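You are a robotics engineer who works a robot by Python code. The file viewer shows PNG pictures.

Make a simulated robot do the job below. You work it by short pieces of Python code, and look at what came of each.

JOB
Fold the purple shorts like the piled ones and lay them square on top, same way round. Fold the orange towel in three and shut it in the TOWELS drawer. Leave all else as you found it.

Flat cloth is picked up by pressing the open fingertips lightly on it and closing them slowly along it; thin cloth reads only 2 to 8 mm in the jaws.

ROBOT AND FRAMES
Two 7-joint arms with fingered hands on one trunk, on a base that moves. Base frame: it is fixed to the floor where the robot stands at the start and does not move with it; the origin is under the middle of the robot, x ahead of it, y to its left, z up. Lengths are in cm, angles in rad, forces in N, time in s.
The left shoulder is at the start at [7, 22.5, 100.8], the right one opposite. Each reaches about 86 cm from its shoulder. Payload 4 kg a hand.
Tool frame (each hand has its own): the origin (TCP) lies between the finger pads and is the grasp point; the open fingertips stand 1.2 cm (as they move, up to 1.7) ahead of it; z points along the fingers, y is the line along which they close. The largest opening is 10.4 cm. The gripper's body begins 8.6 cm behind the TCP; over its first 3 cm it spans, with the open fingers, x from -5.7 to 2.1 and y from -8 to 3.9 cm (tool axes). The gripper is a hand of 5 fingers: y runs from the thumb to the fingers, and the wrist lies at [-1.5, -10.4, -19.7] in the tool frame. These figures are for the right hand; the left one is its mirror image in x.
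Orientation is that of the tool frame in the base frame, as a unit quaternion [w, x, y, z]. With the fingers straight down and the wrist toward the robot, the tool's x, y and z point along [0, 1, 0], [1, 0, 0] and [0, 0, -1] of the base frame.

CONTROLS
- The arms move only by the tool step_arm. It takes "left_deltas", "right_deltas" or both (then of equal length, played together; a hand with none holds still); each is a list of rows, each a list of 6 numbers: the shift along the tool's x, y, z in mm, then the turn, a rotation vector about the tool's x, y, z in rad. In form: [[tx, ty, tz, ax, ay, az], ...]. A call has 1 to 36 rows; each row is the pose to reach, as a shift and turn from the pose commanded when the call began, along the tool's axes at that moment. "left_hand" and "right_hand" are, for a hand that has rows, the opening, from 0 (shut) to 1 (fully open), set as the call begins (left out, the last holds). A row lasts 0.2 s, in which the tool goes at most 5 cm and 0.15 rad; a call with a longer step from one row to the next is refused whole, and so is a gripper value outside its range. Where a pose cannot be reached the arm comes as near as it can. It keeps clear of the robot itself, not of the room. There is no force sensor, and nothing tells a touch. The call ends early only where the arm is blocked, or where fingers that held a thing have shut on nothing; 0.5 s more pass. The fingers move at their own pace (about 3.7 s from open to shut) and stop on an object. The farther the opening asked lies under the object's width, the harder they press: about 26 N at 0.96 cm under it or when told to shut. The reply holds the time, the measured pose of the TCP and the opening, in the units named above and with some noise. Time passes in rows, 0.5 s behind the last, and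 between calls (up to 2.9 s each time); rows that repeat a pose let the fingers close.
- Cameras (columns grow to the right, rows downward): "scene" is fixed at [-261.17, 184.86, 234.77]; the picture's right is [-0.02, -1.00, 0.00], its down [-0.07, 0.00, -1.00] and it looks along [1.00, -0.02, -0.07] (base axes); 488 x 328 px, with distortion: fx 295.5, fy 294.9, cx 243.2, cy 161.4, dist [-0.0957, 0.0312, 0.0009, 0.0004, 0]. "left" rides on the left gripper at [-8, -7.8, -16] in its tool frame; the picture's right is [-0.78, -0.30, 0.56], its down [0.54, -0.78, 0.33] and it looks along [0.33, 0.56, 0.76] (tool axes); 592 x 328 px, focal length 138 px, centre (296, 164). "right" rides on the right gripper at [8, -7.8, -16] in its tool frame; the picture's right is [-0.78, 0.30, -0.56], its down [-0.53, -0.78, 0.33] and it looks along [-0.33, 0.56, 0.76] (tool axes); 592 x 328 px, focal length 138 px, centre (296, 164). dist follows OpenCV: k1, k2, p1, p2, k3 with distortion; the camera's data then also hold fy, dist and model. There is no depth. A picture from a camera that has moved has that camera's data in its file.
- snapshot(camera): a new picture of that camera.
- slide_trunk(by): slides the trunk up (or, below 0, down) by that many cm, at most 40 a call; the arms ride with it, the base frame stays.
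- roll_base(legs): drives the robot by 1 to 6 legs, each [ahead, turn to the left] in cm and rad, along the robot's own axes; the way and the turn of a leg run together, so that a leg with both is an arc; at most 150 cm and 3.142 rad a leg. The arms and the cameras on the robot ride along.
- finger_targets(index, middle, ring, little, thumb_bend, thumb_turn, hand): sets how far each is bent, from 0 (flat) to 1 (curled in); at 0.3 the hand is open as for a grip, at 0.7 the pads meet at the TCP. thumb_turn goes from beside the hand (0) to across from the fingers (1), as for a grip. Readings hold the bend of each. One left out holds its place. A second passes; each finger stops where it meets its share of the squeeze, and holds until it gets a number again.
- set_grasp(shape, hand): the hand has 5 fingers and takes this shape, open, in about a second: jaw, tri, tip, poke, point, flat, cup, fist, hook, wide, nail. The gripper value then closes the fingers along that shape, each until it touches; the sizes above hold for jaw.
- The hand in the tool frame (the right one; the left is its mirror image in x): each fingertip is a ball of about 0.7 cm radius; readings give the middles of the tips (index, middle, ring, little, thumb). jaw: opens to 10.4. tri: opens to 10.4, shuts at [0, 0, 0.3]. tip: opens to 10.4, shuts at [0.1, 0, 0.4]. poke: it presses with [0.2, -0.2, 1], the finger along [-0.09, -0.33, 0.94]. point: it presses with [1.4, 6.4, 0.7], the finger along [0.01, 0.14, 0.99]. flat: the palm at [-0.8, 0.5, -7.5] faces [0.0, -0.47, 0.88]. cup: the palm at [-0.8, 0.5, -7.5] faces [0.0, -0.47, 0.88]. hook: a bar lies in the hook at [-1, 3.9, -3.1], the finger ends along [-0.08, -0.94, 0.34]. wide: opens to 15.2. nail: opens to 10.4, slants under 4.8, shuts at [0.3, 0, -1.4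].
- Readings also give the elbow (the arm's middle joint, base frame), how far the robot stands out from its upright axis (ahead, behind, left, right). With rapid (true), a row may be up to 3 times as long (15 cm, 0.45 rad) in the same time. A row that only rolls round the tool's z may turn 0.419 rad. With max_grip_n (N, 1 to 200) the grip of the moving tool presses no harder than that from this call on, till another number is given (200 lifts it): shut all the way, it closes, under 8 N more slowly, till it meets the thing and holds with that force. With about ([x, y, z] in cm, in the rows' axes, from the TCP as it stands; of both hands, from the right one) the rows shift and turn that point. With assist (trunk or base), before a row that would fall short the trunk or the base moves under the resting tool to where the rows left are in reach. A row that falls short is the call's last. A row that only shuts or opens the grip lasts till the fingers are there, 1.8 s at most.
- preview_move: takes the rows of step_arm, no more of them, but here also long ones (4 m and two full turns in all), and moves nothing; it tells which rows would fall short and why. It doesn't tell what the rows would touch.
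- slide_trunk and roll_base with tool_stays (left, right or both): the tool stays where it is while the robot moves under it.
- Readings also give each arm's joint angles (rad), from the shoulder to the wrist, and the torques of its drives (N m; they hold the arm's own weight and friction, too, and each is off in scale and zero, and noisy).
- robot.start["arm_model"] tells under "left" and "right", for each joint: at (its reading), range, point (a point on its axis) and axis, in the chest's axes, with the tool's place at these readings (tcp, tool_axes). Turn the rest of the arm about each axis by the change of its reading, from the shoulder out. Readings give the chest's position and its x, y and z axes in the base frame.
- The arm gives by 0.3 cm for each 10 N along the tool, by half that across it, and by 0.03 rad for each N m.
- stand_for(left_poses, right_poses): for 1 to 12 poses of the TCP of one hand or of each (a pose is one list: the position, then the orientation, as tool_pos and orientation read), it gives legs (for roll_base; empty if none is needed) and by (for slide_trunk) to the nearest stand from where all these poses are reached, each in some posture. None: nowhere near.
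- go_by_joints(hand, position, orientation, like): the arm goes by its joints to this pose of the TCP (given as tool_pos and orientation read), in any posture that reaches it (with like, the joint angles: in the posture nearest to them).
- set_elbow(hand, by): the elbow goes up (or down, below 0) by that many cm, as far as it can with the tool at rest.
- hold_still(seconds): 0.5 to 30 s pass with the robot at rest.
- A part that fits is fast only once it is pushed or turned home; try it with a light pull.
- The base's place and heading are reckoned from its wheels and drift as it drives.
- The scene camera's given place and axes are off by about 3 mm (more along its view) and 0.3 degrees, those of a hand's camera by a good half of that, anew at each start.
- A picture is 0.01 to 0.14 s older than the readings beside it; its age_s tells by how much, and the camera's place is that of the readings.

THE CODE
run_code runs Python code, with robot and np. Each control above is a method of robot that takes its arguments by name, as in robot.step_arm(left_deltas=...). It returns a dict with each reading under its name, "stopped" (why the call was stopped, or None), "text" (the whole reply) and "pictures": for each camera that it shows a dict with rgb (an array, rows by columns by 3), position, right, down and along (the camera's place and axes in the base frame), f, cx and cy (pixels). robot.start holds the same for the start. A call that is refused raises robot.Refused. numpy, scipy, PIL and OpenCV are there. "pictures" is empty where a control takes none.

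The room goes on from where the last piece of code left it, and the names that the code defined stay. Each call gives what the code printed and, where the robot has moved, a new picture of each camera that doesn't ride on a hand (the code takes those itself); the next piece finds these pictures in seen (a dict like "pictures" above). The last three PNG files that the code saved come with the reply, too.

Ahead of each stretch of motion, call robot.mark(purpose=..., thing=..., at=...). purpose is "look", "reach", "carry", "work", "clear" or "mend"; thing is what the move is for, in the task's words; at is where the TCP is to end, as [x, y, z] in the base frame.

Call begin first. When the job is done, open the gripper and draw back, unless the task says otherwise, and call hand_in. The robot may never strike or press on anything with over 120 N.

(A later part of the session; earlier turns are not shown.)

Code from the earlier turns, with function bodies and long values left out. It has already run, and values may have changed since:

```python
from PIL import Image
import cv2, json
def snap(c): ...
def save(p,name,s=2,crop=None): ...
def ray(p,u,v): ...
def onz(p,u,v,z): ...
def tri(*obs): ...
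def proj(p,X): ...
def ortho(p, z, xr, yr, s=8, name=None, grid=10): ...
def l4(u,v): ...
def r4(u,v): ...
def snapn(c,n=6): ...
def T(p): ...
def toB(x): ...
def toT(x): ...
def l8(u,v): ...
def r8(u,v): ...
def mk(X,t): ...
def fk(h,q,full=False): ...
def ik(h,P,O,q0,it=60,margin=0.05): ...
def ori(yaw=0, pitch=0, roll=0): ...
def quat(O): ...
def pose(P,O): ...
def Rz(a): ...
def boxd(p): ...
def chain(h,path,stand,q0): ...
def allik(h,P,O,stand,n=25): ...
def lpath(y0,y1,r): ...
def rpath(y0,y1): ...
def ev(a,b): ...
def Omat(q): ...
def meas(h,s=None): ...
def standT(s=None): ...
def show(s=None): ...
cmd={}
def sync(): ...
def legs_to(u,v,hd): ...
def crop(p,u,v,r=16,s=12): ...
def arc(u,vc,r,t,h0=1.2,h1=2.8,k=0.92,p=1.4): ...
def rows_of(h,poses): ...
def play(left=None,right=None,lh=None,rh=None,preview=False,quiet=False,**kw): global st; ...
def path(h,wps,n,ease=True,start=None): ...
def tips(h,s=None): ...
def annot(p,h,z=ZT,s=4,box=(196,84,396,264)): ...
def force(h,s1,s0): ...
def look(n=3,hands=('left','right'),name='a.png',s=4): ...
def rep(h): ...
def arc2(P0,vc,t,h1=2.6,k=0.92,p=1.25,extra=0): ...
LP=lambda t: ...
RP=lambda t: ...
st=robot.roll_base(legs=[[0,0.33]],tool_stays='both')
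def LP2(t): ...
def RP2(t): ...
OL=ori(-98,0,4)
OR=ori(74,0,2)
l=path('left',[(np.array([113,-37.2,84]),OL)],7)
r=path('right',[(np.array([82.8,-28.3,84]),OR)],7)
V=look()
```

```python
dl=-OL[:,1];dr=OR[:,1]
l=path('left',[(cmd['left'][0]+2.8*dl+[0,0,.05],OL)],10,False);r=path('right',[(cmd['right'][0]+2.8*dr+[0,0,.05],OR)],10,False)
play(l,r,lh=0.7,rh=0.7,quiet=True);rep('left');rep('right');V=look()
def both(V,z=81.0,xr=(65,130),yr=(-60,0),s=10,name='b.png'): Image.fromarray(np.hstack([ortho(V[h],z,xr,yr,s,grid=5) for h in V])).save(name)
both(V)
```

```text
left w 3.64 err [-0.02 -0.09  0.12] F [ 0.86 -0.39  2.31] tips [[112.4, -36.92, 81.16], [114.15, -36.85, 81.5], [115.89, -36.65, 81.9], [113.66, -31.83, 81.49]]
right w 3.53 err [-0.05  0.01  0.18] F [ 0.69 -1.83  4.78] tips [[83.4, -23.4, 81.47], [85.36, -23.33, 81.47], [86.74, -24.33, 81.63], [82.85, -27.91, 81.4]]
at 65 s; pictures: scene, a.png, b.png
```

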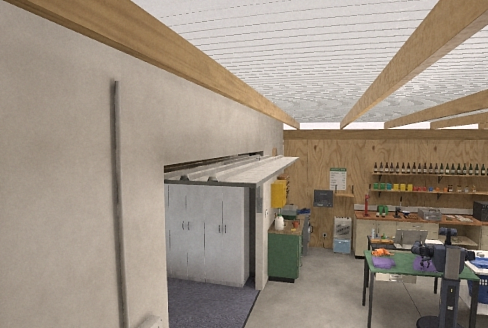

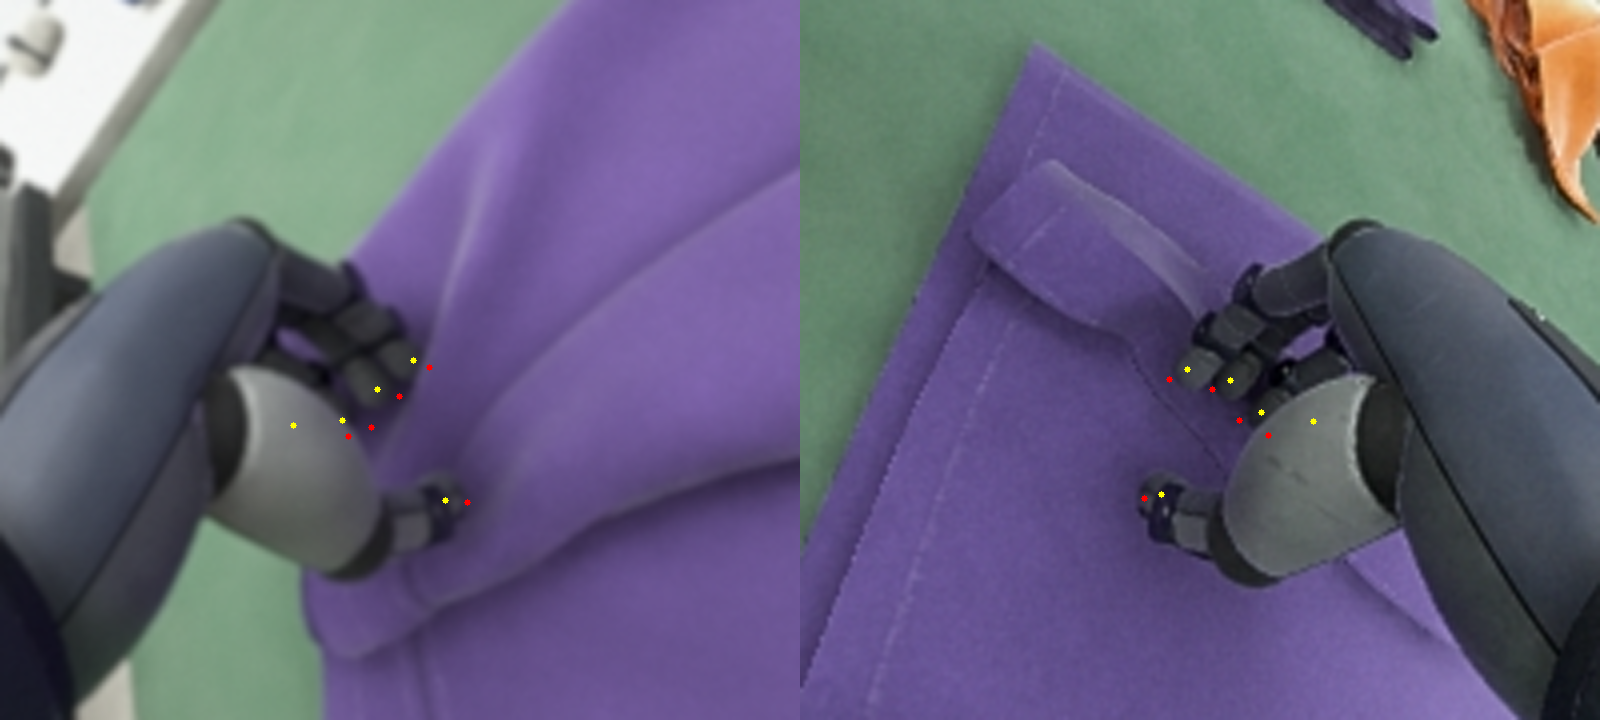

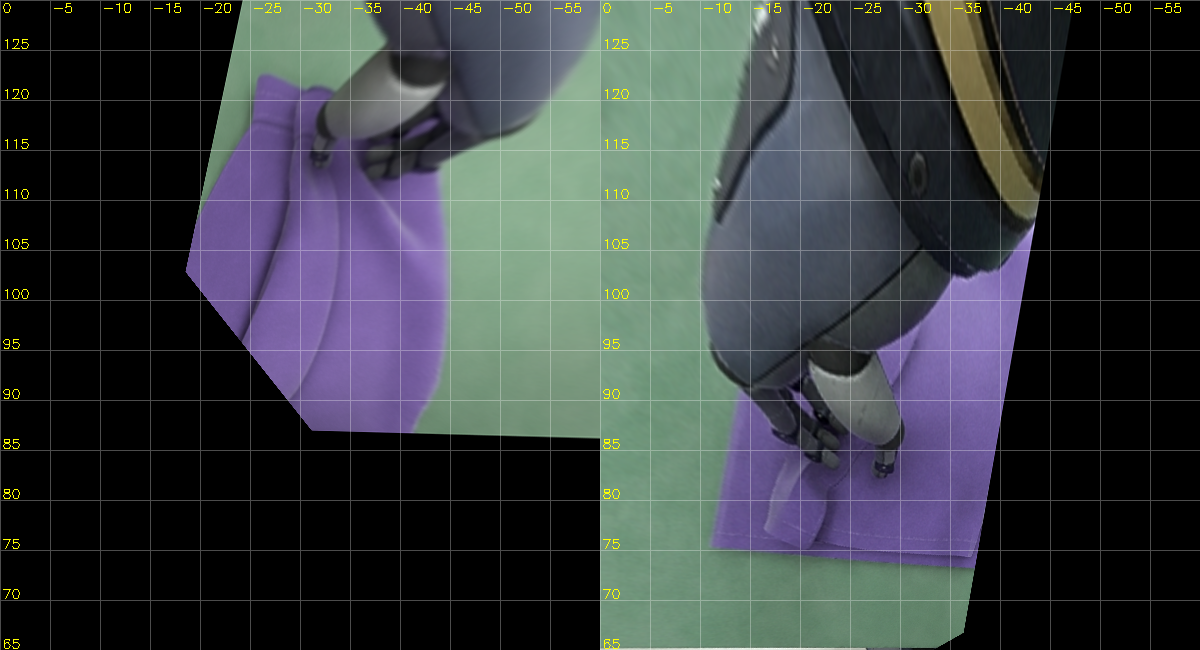

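```python
x=robot.snapshot(camera='right');print(x['text']);print(st['text'])
```

```text
taken
time_s: 64.7
left_tool_pos: [98.1, -66.48, 81.67]
left_orientation: [0.008, 0.975, -0.217, 0.036]
left_width: 3.64
left_shape: jaw
left_bend: [0.56, 0.59, 0.62, 0.62, 0.54, 1.0]
left_fingertips: [[-0.66, 2.51, 0.46], [1.08, 2.2, 0.25], [2.8, 1.76, -0.02], [4.17, 2.02, -1.2], [-0.09, -2.71, 0.17]]
left_joint angles: [1.218, 0.155, -0.895, 0.632, 1.487, -1.393, -1.368]
left_joint torques: [19.07, -1.59, 2.85, 1.68, 0.23, 0.17, -0.12]
left_elbow: [78.1, -38.0, 101.2]
right_tool_pos: [72.23, -49.14, 81.73]
right_orientation: [-0.015, 0.286, 0.958, 0.005]
right_width: 3.53
right_shape: jaw
right_bend: [0.6, 0.55, 0.6, 0.6, 0.57, 1.0]
right_fingertips: [[0.72, 2.08, 0.28], [-1.14, 2.69, 0.23], [-2.74, 2.11, 0.02], [-4.25, 2.24, -1.22], [0.0, -2.41, 0.33]]
right_joint angles: [1.159, 0.227, -1.485, 1.904, 1.023, -1.061, 0.323]
right_joint torques: [13.23, -0.67, 8.45, 1.89, -0.2, 0.55, 0.0]
right_elbow: [57.4, -88.0, 98.5]
left joints allow a turn about the tool's z of: [0.175, -2.618]
right joints allow a turn about the tool's z of: [1.745, -1.745]
trunk travel left (down, up): [-60.8, 33.2]
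robot x, y, heading: [32.76, -48.42, -0.368]
stands out: [73.0, 27.0, 34.0, 34.0]
chest position: [32.92, -48.61, 111.36]
chest axes: [[0.933, -0.3599, 0.0005], [0.3599, 0.933, 0.0004], [-0.0006, -0.0002, 1.0]]
at 65 s; pictures: none, as the robot has not moved
```

```python
def pitch_about(P,O,yt,dp,On):
    tip=P+O@np.array([0,yt,0.3]);return tip-On@np.array([0,yt,0.3])
OL2=ori(-98,9,4);OR2=ori(76,-9,2)
PL=pitch_about(cmd['left'][0],OL,-2.7,0,OL2)+[0,0,0.08];PR=pitch_about(cmd['right'][0],OR,2.3,0,OR2)+[0,0,0.1]
l=path('left',[(PL,OL2)],2,False);r=path('right',[(PR,OR2)],2,False)
l+=path('left',[(PL+3.5*dl,OL2)],6,False,start=l[-1]);r+=path('right',[(PR+3.5*dr,OR2)],6,False,start=r[-1])
play(l,r,lh=0.36,rh=0.35,quiet=True);rep('left');rep('right');V=look();both(V)
```

```text
left w 3.71 err [-0.06 -0.01  0.09] F [ 2.53 -2.32  2.18] tips [[112.85, -33.44, 82.1], [114.57, -33.63, 82.25], [116.29, -33.79, 82.71], [114.2, -28.36, 81.45]]
right w 3.67 err [-0.02 -0.07  0.15] F [-0.42 -2.88  4.47] tips [[84.64, -19.82, 81.31], [86.26, -20.19, 81.35], [87.78, -20.46, 81.68], [83.93, -24.81, 82.24]]
at 67 s; pictures: scene, a.png, b.png
```

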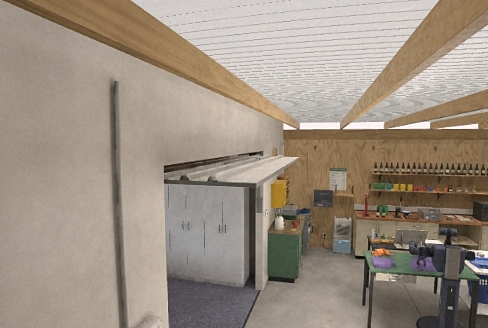

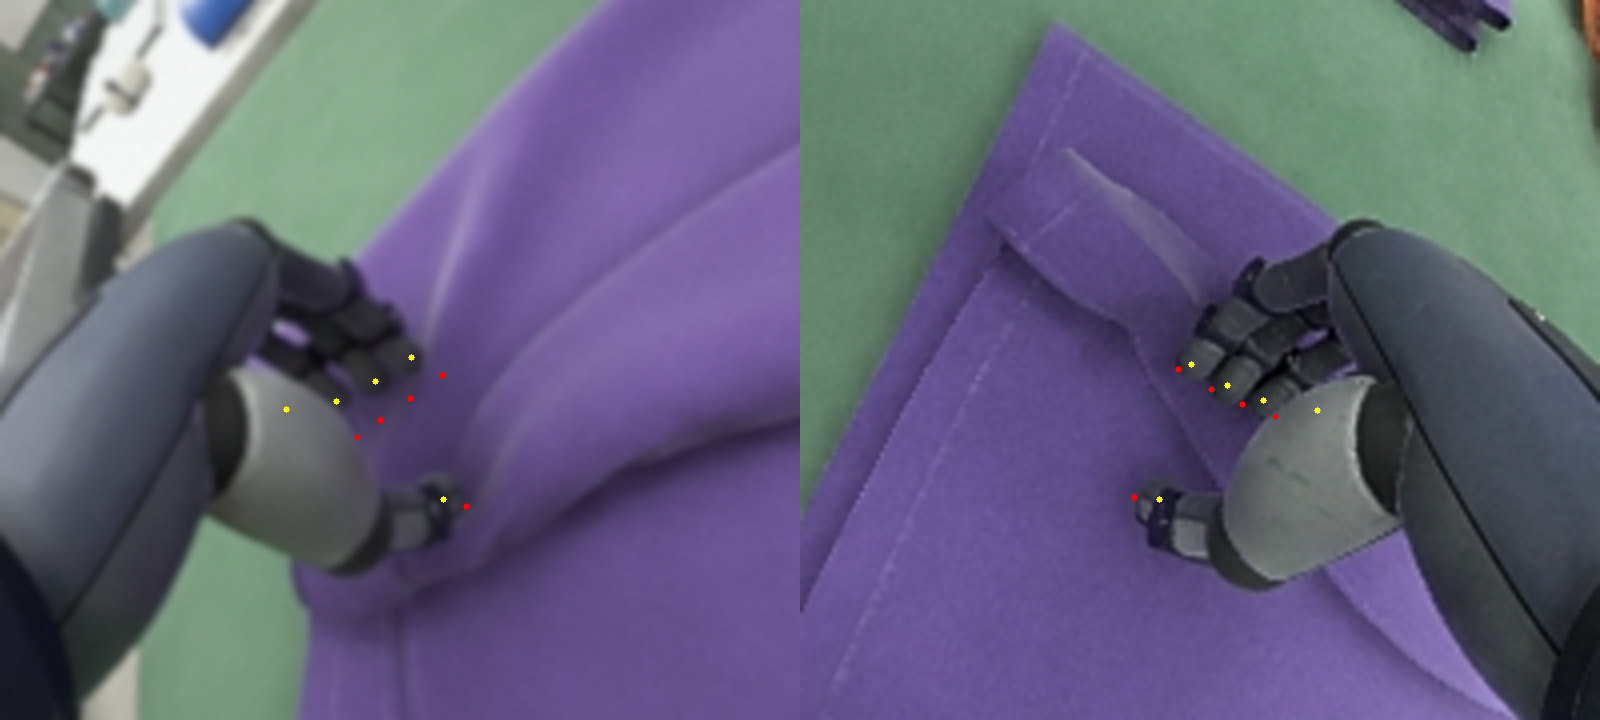

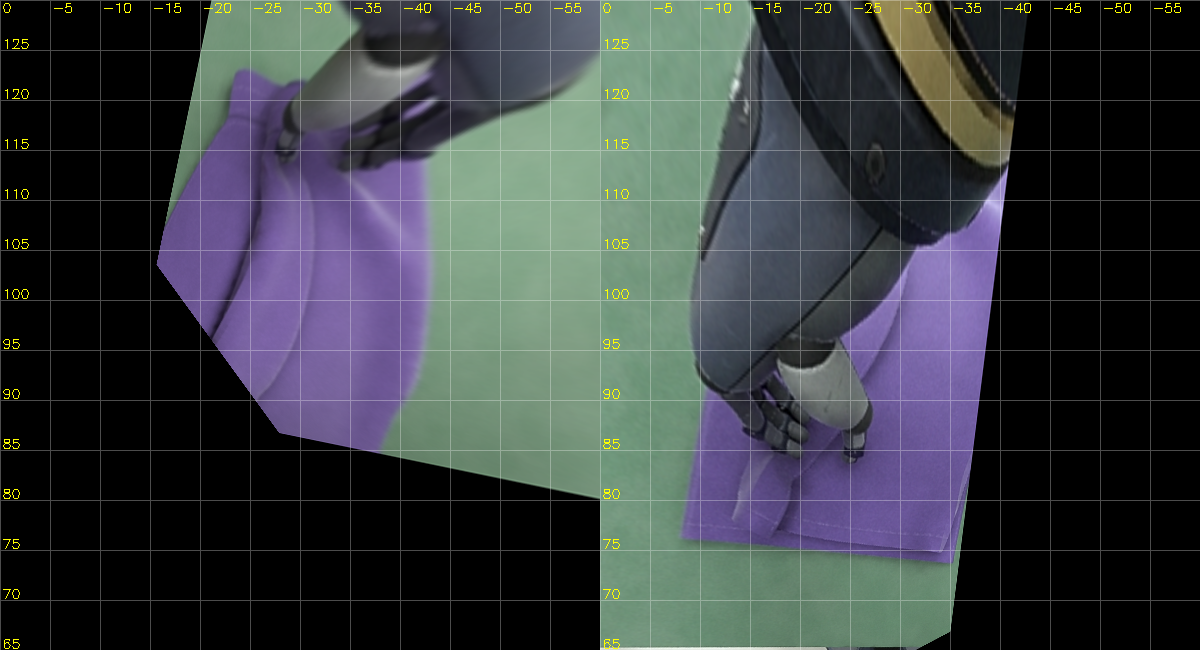

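```python
OL=ori(-95,8,3);OR=ori(85,8,2)
robot.mark(purpose="mend",thing="purple shorts",at=list(toB([100,-29.5,81.6])))
l=path('left',[(cmd['left'][0]+[0,0.5,3.5],OL2),(np.array([106,-27,86.5]),OL),(np.array([101,-27.5,86]),OL)],12)
r=path('right',[(cmd['right'][0]+[0,-0.5,3.5],OR2),(np.array([88,-36,86.5]),OR),(np.array([99,-39.5,86]),OR)],12)
pv=play(l,r,preview=True)
play(l,r,lh=0.08,rh=0.08);V=look();both(V)
```

```text
every row is in reach
left fingertips at the last pose, as now bent (base frame): [[86.8, -58.3, 86.0], [88.4, -59.0, 86.1], [90.0, -59.5, 86.5], [91.3, -60.1, 87.8], [89.3, -53.7, 85.4]]
right fingertips at the last pose, as now bent (base frame): [[83.3, -64.4, 86.0], [84.8, -65.0, 85.9], [86.3, -65.6, 86.3], [87.8, -66.3, 87.4], [81.9, -69.3, 85.3]]
t 70.0 stopped None stand [ 45.6 -36.6  -3.9 111.3]
left [100.92 -27.46  86.05] y [-0.08 -0.99  0.14] z [ 0.04 -0.14 -0.99] w 0.7 q [ 0.92  0.65 -0.77  1.55  1.65 -1.37 -0.97] elb [78.  3. 96.]
right [ 98.99 -39.56  85.97] y [0.08 0.99 0.13] z [-0.03  0.14 -0.99] w 0.94 q [ 1.18  0.47 -1.21  1.49  1.72 -1.1  -0.71] elb [ 79. -75. 100.]
at 70 s; pictures: scene, a.png, b.png
```

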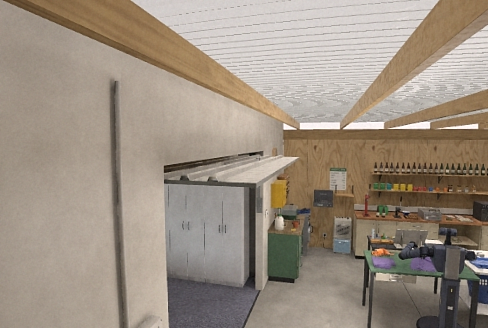

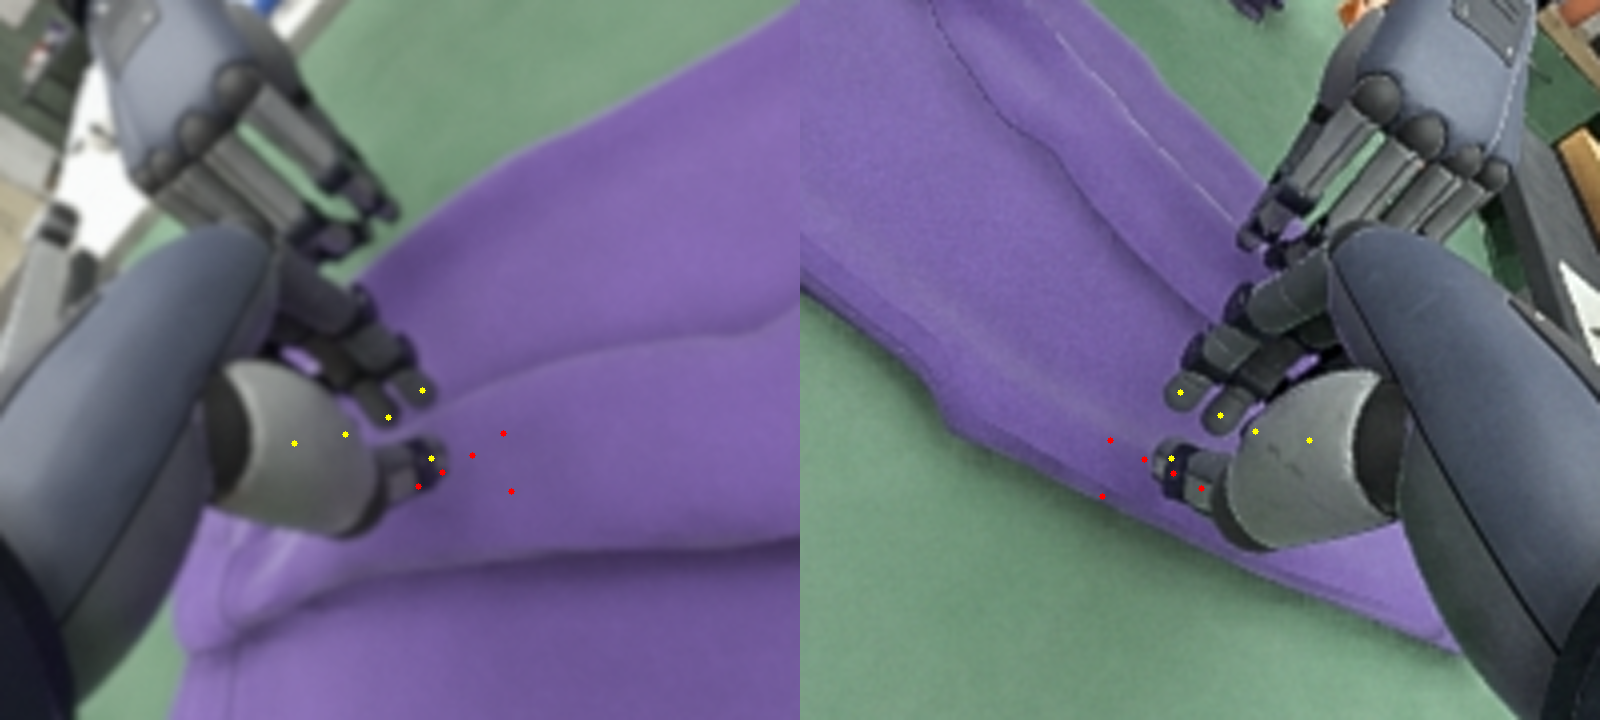

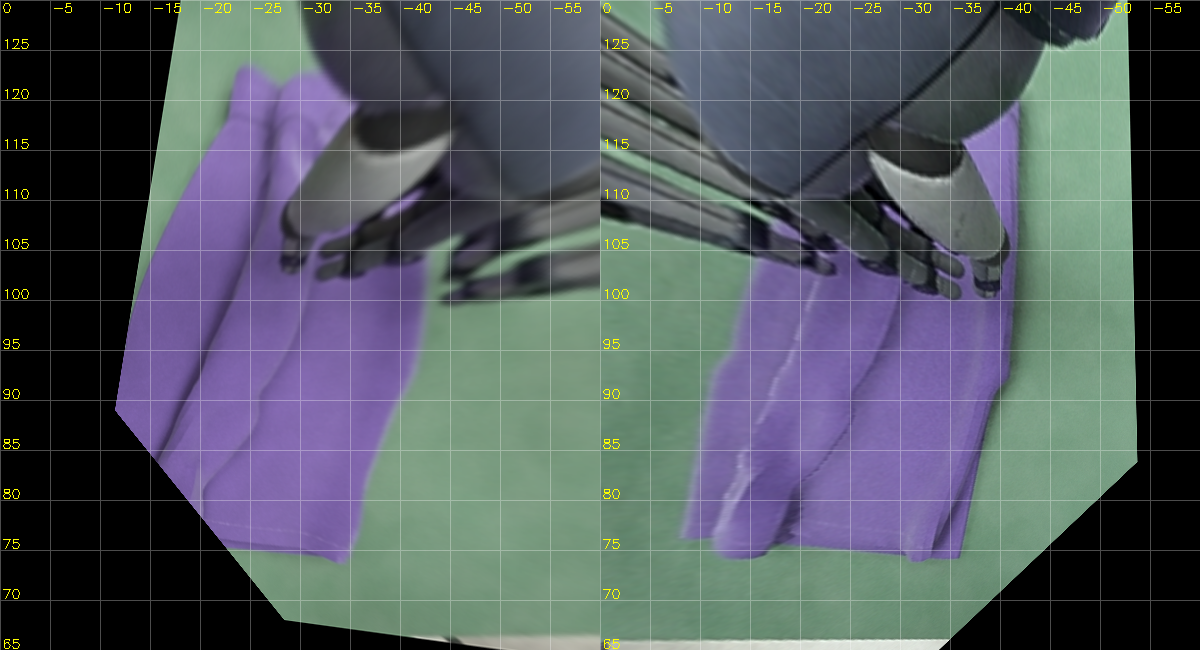

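```python
s_free=st
OL=ori(-102,12,3);OR=ori(80,8,2)
PL=np.array([99,-29.6,81.88]);PR=np.array([96.5,-38.0,81.5])
play(path('left',[(PL+[0,0,1.5],OL),(PL,OL)],6),path('right',[(PR+[0,0,1.5],OR),(PR,OR)],6),quiet=True);rep('left');rep('right')
d=np.array([0.3,0.954,0])
play(path('left',[(PL+8*d,OL)],10,False),quiet=True);rep('left');rep('right');V=look();both(V)
```

```text
left w 0.7 err [-0.01 -0.02  0.13] F [1.14 0.44 1.17] tips [[98.14, -30.69, 81.87], [99.85, -30.92, 81.84], [101.5, -31.22, 82.41], [99.2, -28.5, 81.45]]
right w 0.88 err [-0.03  0.01  0.22] F [ 0.09 -1.32  6.55] tips [[96.09, -36.7, 81.48], [97.79, -37.03, 81.6], [99.36, -37.22, 81.73], [96.33, -38.89, 81.35]]
left w 0.84 err [-0.09 -0.06  0.11] F [ 1.66 -1.98  1.52] tips [[100.46, -23.09, 81.85], [102.17, -23.32, 81.82], [103.82, -23.62, 82.39], [101.56, -20.75, 81.41]]
right w 0.63 err [-0.06  0.    0.12] F [ 0.39 -0.77  5.35] tips [[96.04, -36.97, 81.5], [97.69, -37.29, 81.39], [99.19, -37.96, 81.65], [96.34, -38.68, 81.36]]
at 74 s; pictures: scene, a.png, b.png
```

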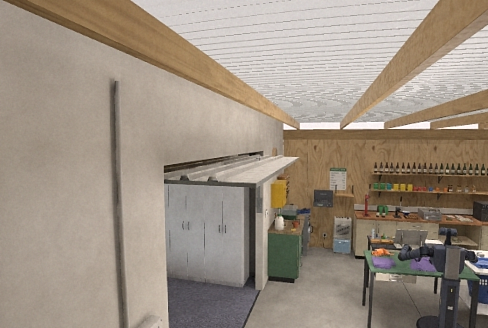

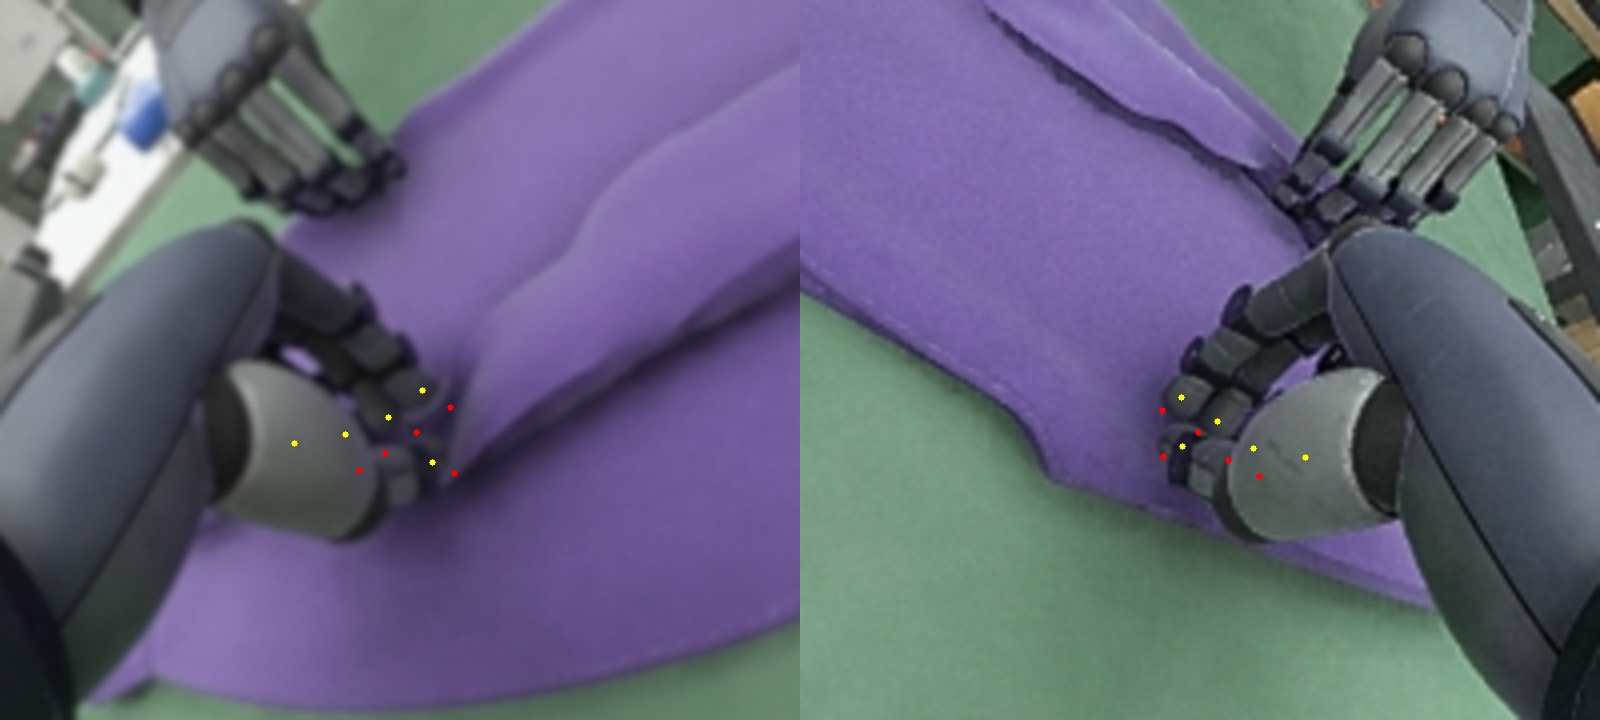

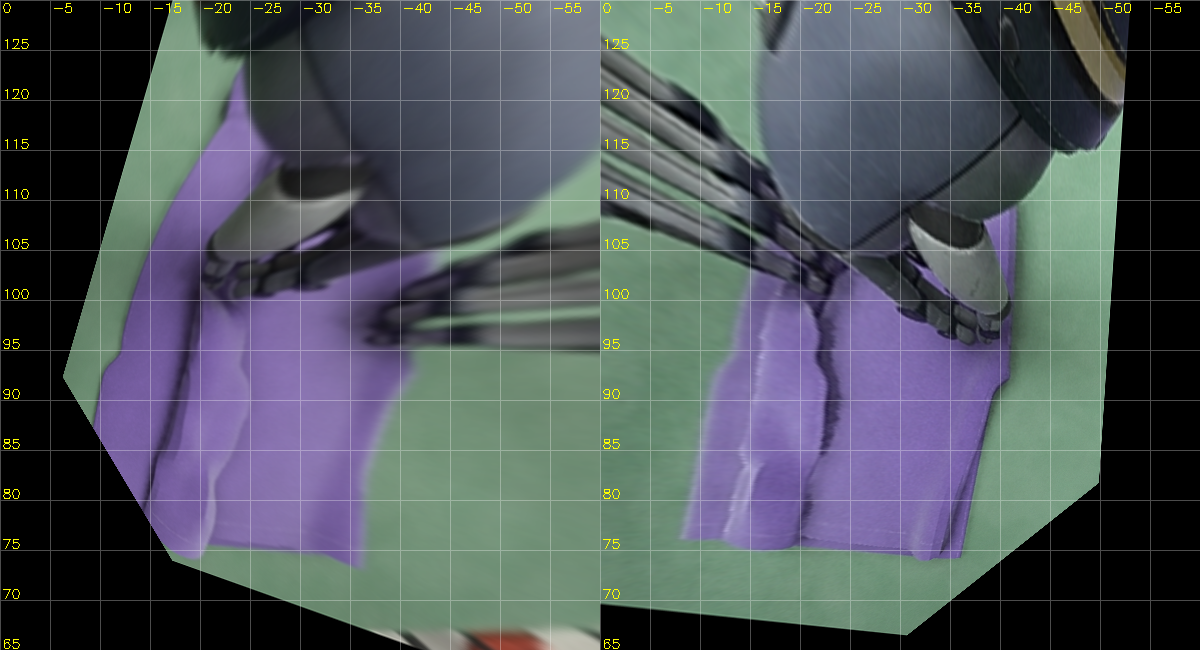

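```python
d2=np.array([0.15,0.99,0])
play(path('left',[(cmd['left'][0]+7*d2+[0,0,-0.1],OL)],9,False),quiet=True);rep('left');rep('right');V=look();both(V)
```

```text
left w 0.88 err [-0.05  0.01  0.07] F [ 3.22 -2.21 -0.73] tips [[101.56, -16.08, 81.58], [103.26, -16.33, 81.68], [104.91, -16.63, 82.26], [102.63, -14.01, 81.33]]
right w 0.63 err [-0.05  0.02  0.12] F [ 0.62 -0.47  5.2 ] tips [[96.05, -36.95, 81.5], [97.71, -37.28, 81.39], [99.21, -37.94, 81.64], [96.26, -38.59, 81.28]]
at 77 s; pictures: scene, a.png, b.png
```

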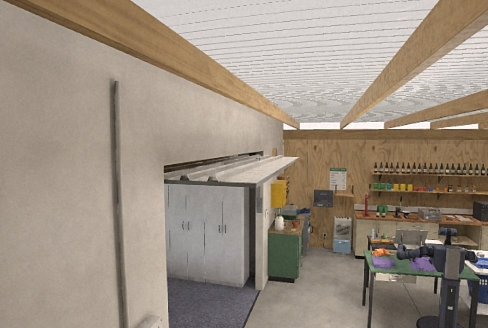

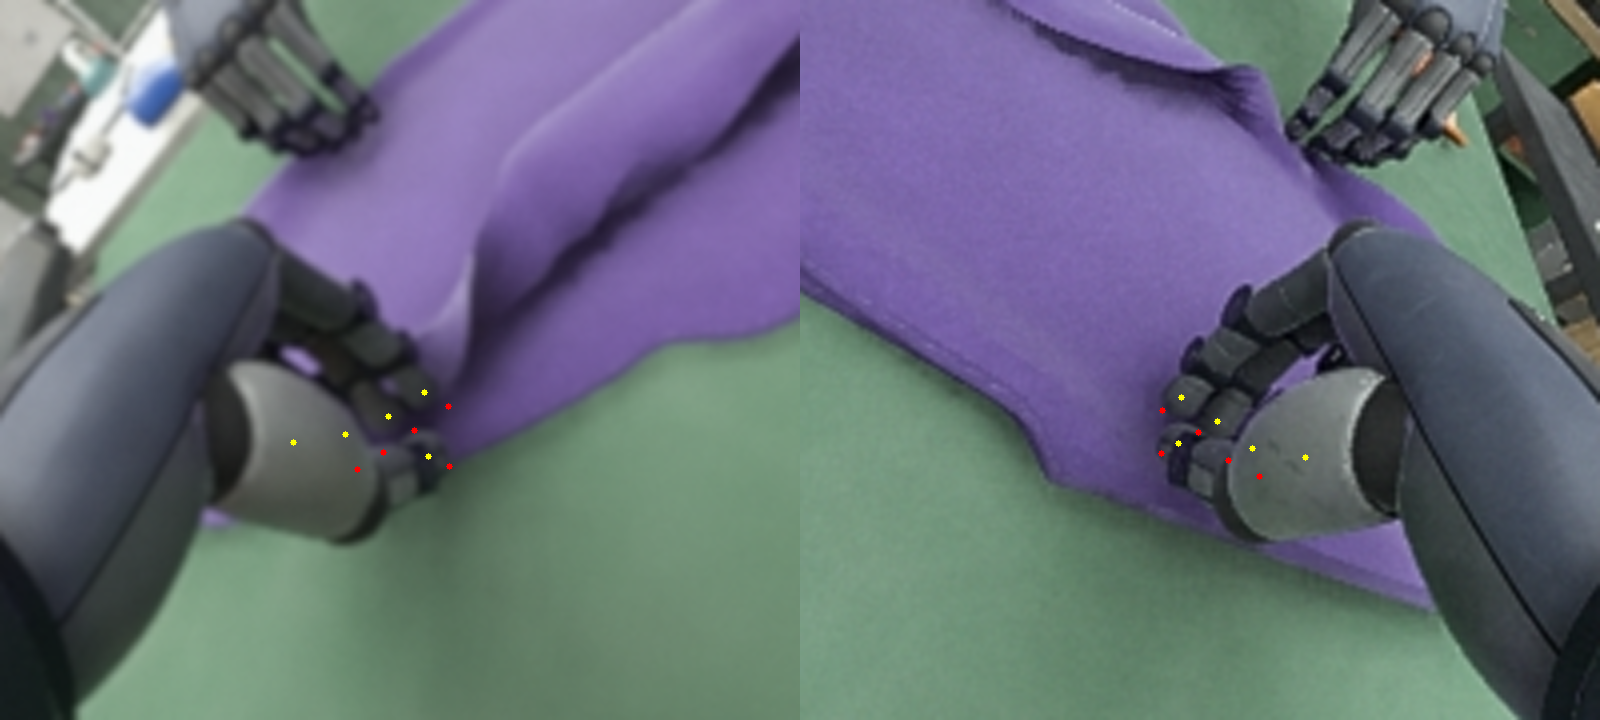

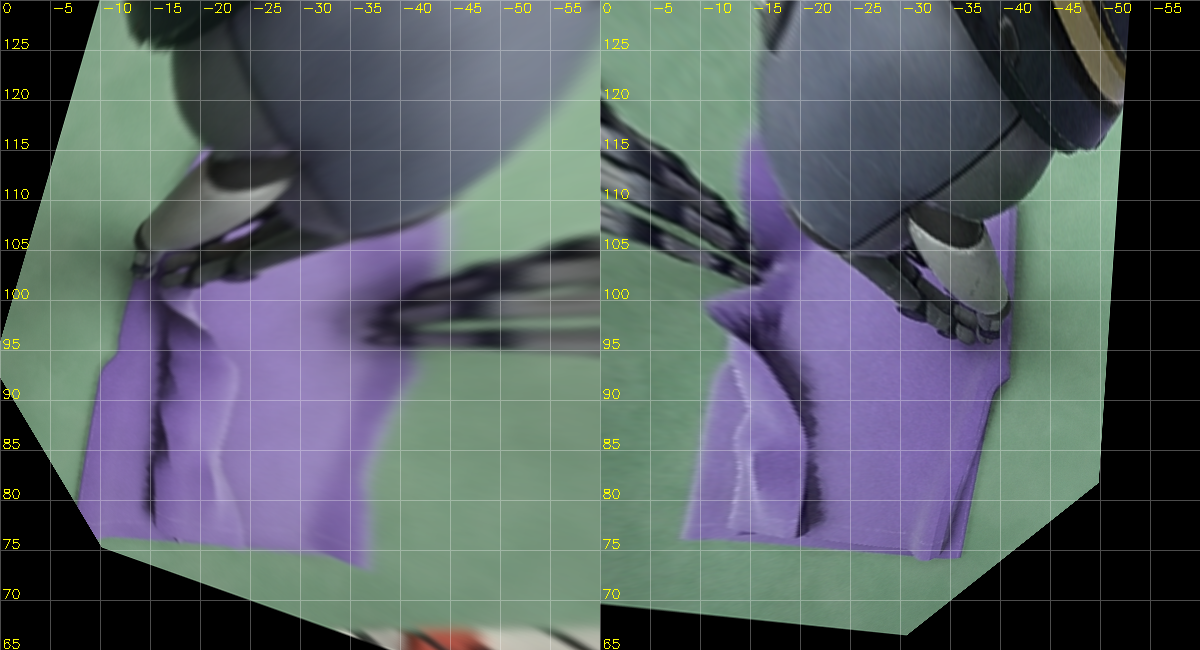

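```python
OL3=ori(-100,0,3)
l=path('left',[(np.array([102.8,-15.5,83.0]),OL),(np.array([102.5,-18.3,82.9]),OL3),(np.array([99,-18.5,82.3]),OL3),(np.array([93,-16.3,82.2]),OL3),(np.array([87,-13.8,82.2]),OL3)],16)
pv=play(l,preview=True)
play(l,quiet=True);rep('left');rep('right');V=look();both(V)
```

```text
every row is in reach
left fingertips at the last pose, as now bent (base frame): [[77.9, -39.6, 81.8], [79.5, -40.4, 81.9], [80.9, -41.2, 82.4], [82.2, -42.0, 83.7], [79.6, -37.8, 81.9]]
left w 0.63 err [-0.07 -0.07  0.03] F [  8.   -11.02   2.73] tips [[86.15, -14.86, 81.77], [87.85, -15.07, 81.84], [89.49, -15.43, 82.42], [87.18, -12.55, 81.82]]
right w 0.59 err [-0.04  0.03  0.12] F [ 0.81 -0.24  5.16] tips [[96.06, -36.94, 81.5], [97.72, -37.27, 81.39], [99.22, -37.93, 81.64], [96.26, -38.58, 81.28]]
at 80 s; pictures: scene, a.png, b.png
```

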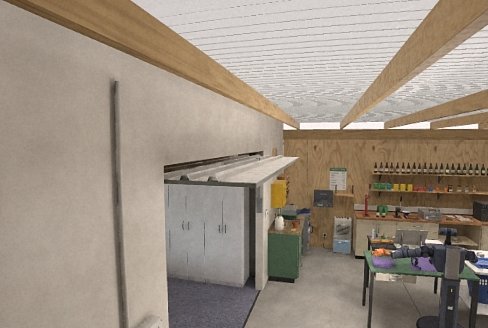

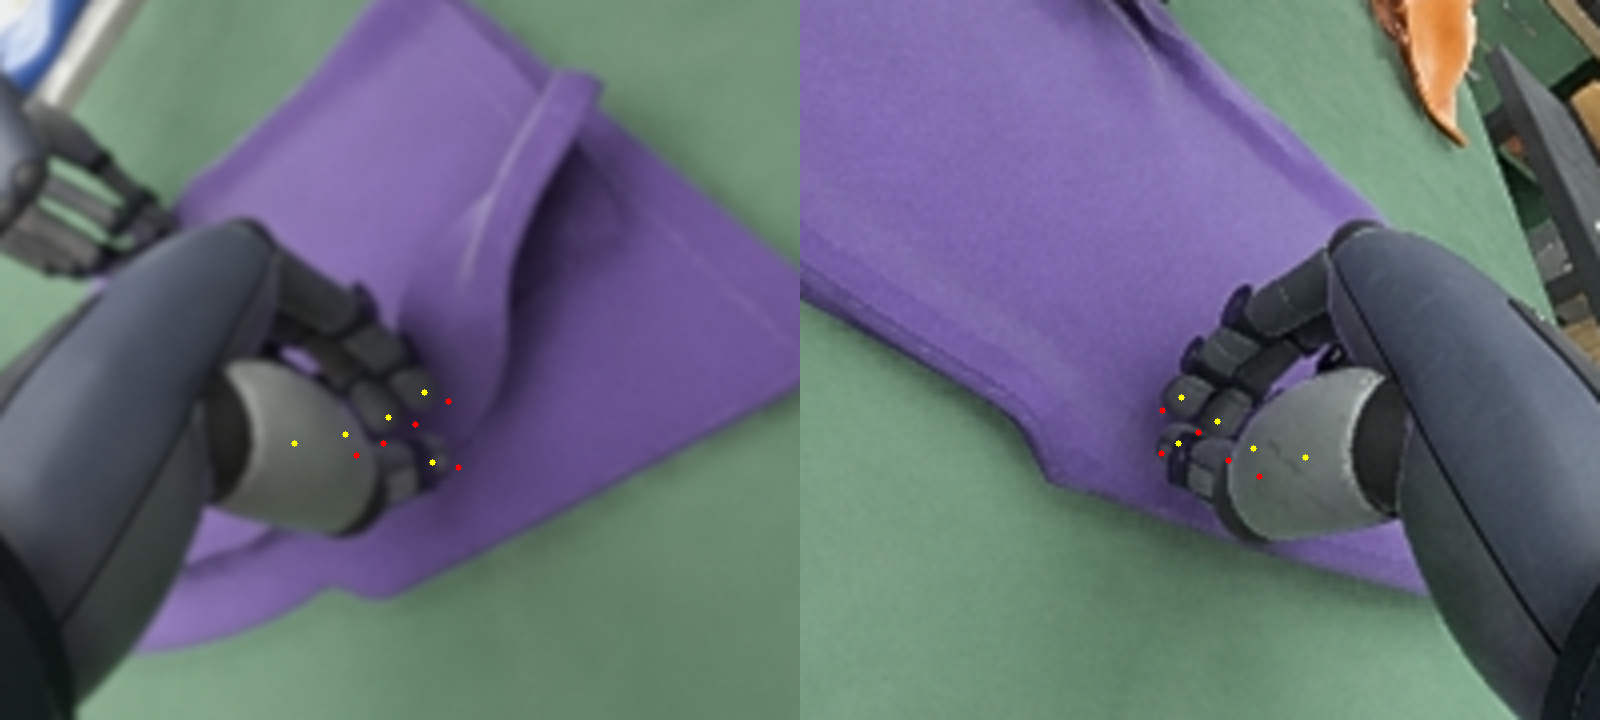

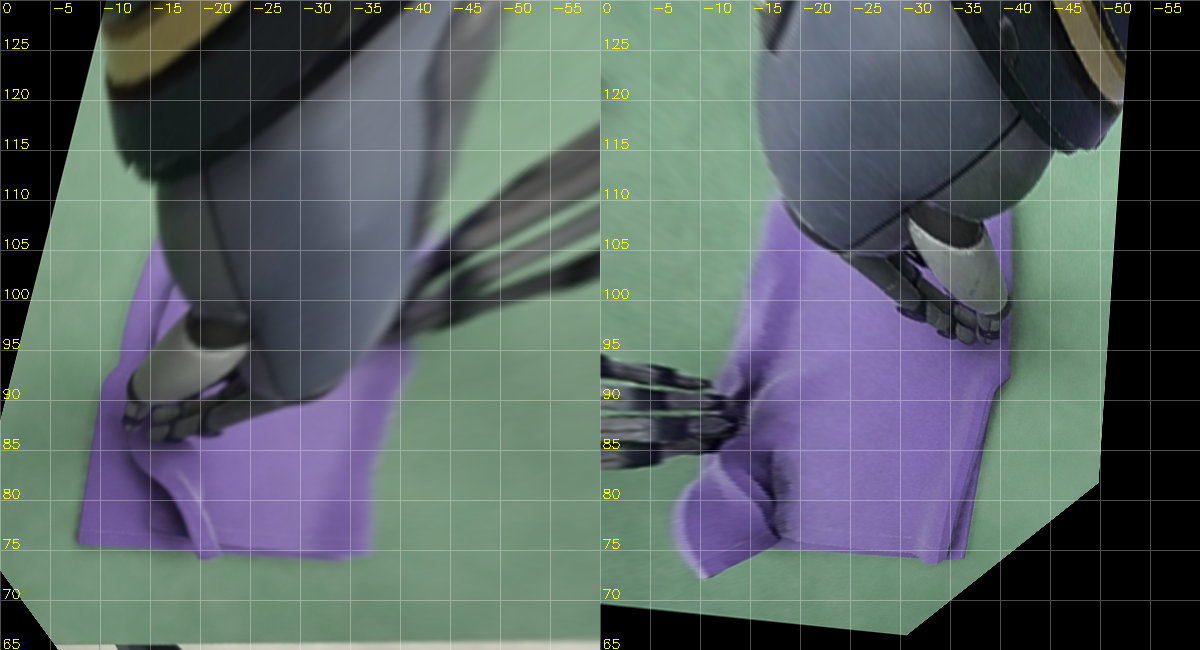

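```python
l=path('left',[(np.array([86.5,-17,82.4]),OL3),(np.array([83,-18.5,82.3]),OL3),(np.array([79,-17,82.2]),OL3),(np.array([77.5,-13,82.0]),OL3),(np.array([77.5,-8.5,82.0]),OL3)],16)
pv=play(l,preview=True)
play(l,quiet=True);show();V=look();both(V)
```

```text
every row is in reach
left fingertips at the last pose, as now bent (base frame): [[70.5, -31.7, 81.6], [72.0, -32.5, 81.7], [73.4, -33.4, 82.2], [74.7, -34.1, 83.5], [72.1, -29.9, 81.6]]
t 84.0 stopped None stand [ 45.6 -36.6  -3.9 111.3]
left [77.47 -8.47 82.05] y [-0.17 -0.99  0.01] z [ 0.05 -0.01 -1.  ] w 0.66 q [ 0.28  1.73 -0.73  2.24  2.13 -0.87 -1.48] elb [ 57.  18. 115.]
right [ 96.45 -37.97  81.63] y [0.17 0.98 0.13] z [-0.01  0.14 -0.99] w 0.59 q [ 1.11  0.5  -1.28  1.61  1.58 -0.95 -0.55] elb [ 77. -76.  98.]
at 84 s; pictures: scene, a.png, b.png
```

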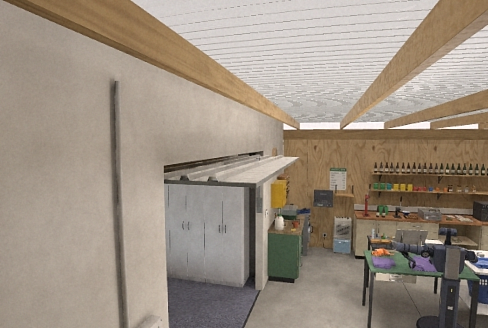

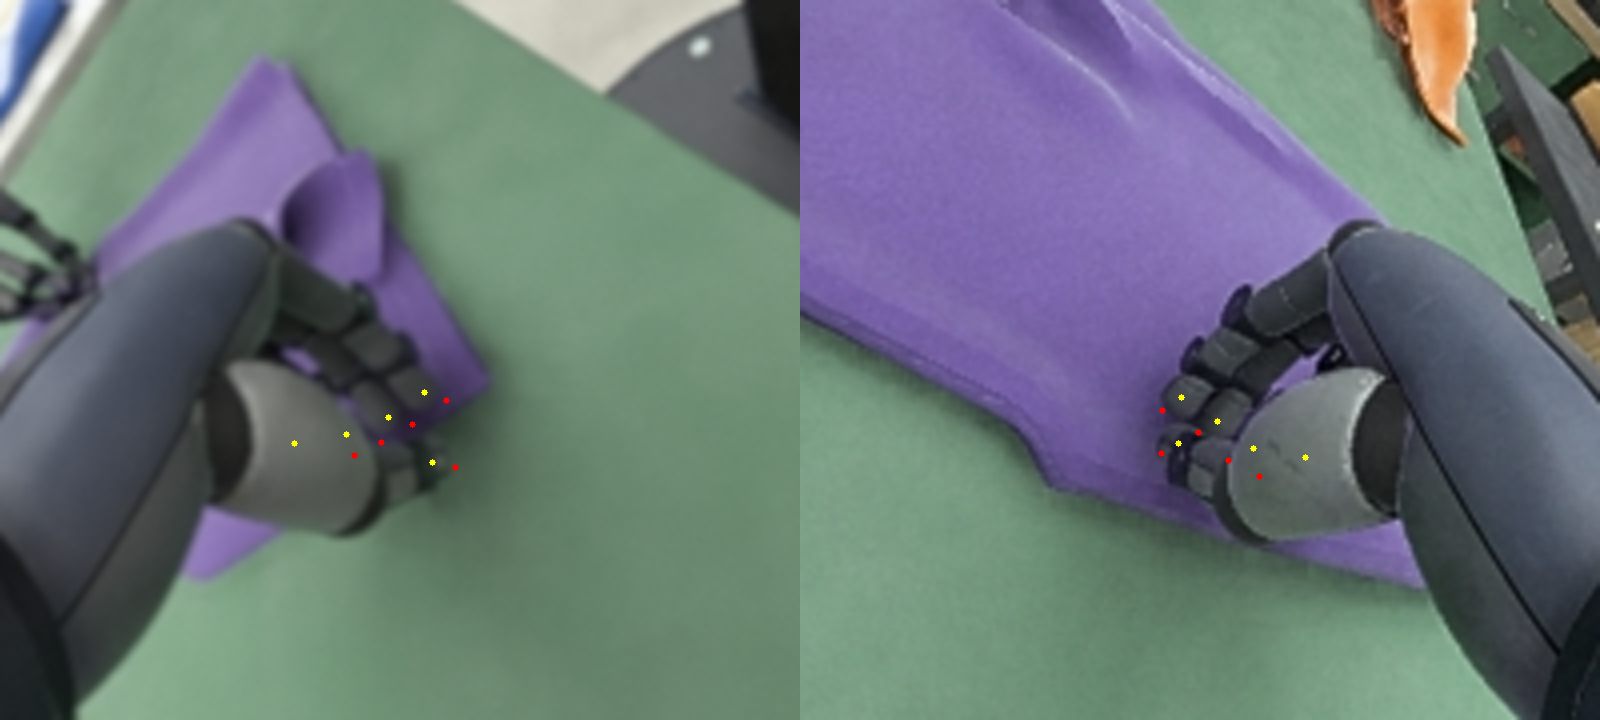

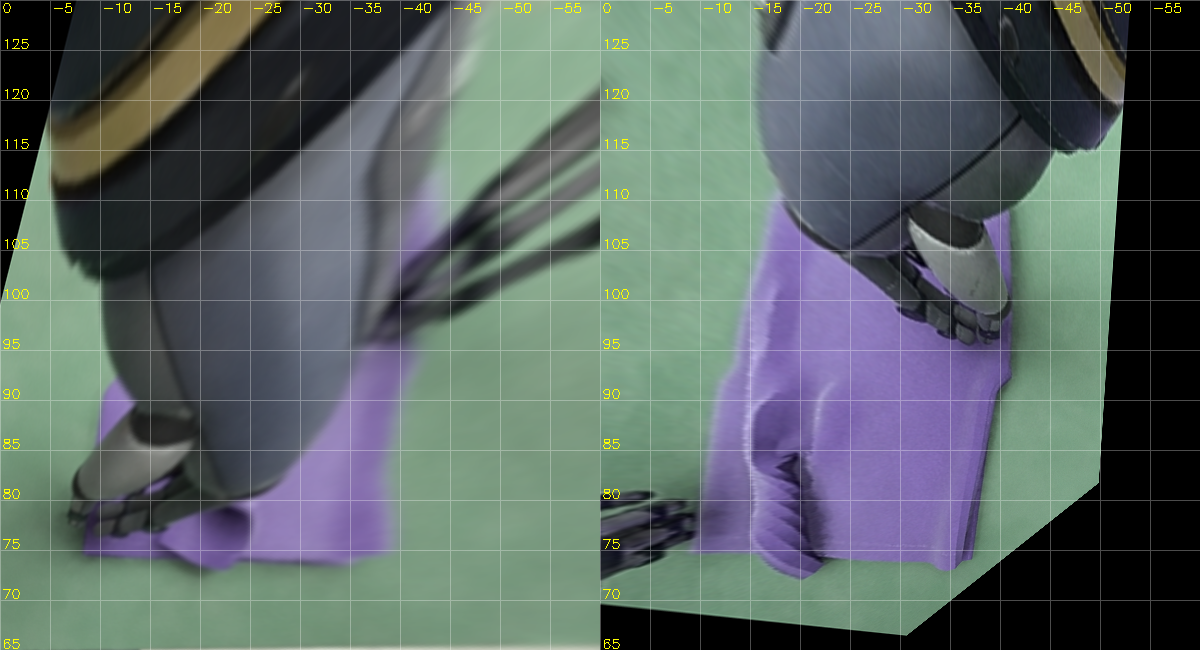

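```python
l=path('left',[(np.array([78,-9,86]),OL3),(np.array([84,-17,90]),ori(-90,0,3))],8)
play(l,quiet=True);V=look(n=5);both(V,81.3,(68,98),(-38,-3),18)
def view(p,X,r=45,s=8):
    u,v,_=proj(p,X);return cv2.resize(cv2.getRectSubPix(p['rgb'],(2*r,2*r),(float(u),float(v))),None,fx=s,fy=s,interpolation=cv2.INTER_CUBIC)
def enh(im,g=2.2):
    im=im.astype(float);m=cv2.GaussianBlur(im,(0,0),25);return np.clip(m*1.15+(im-m)*g,0,255).astype(np.uint8)
Image.fromarray(np.hstack([enh(view(V[h],[80,-18,81.5])) for h in V])).save('c.png')
```

```text
at 86 s; pictures: scene, a.png, b.png, c.png
```

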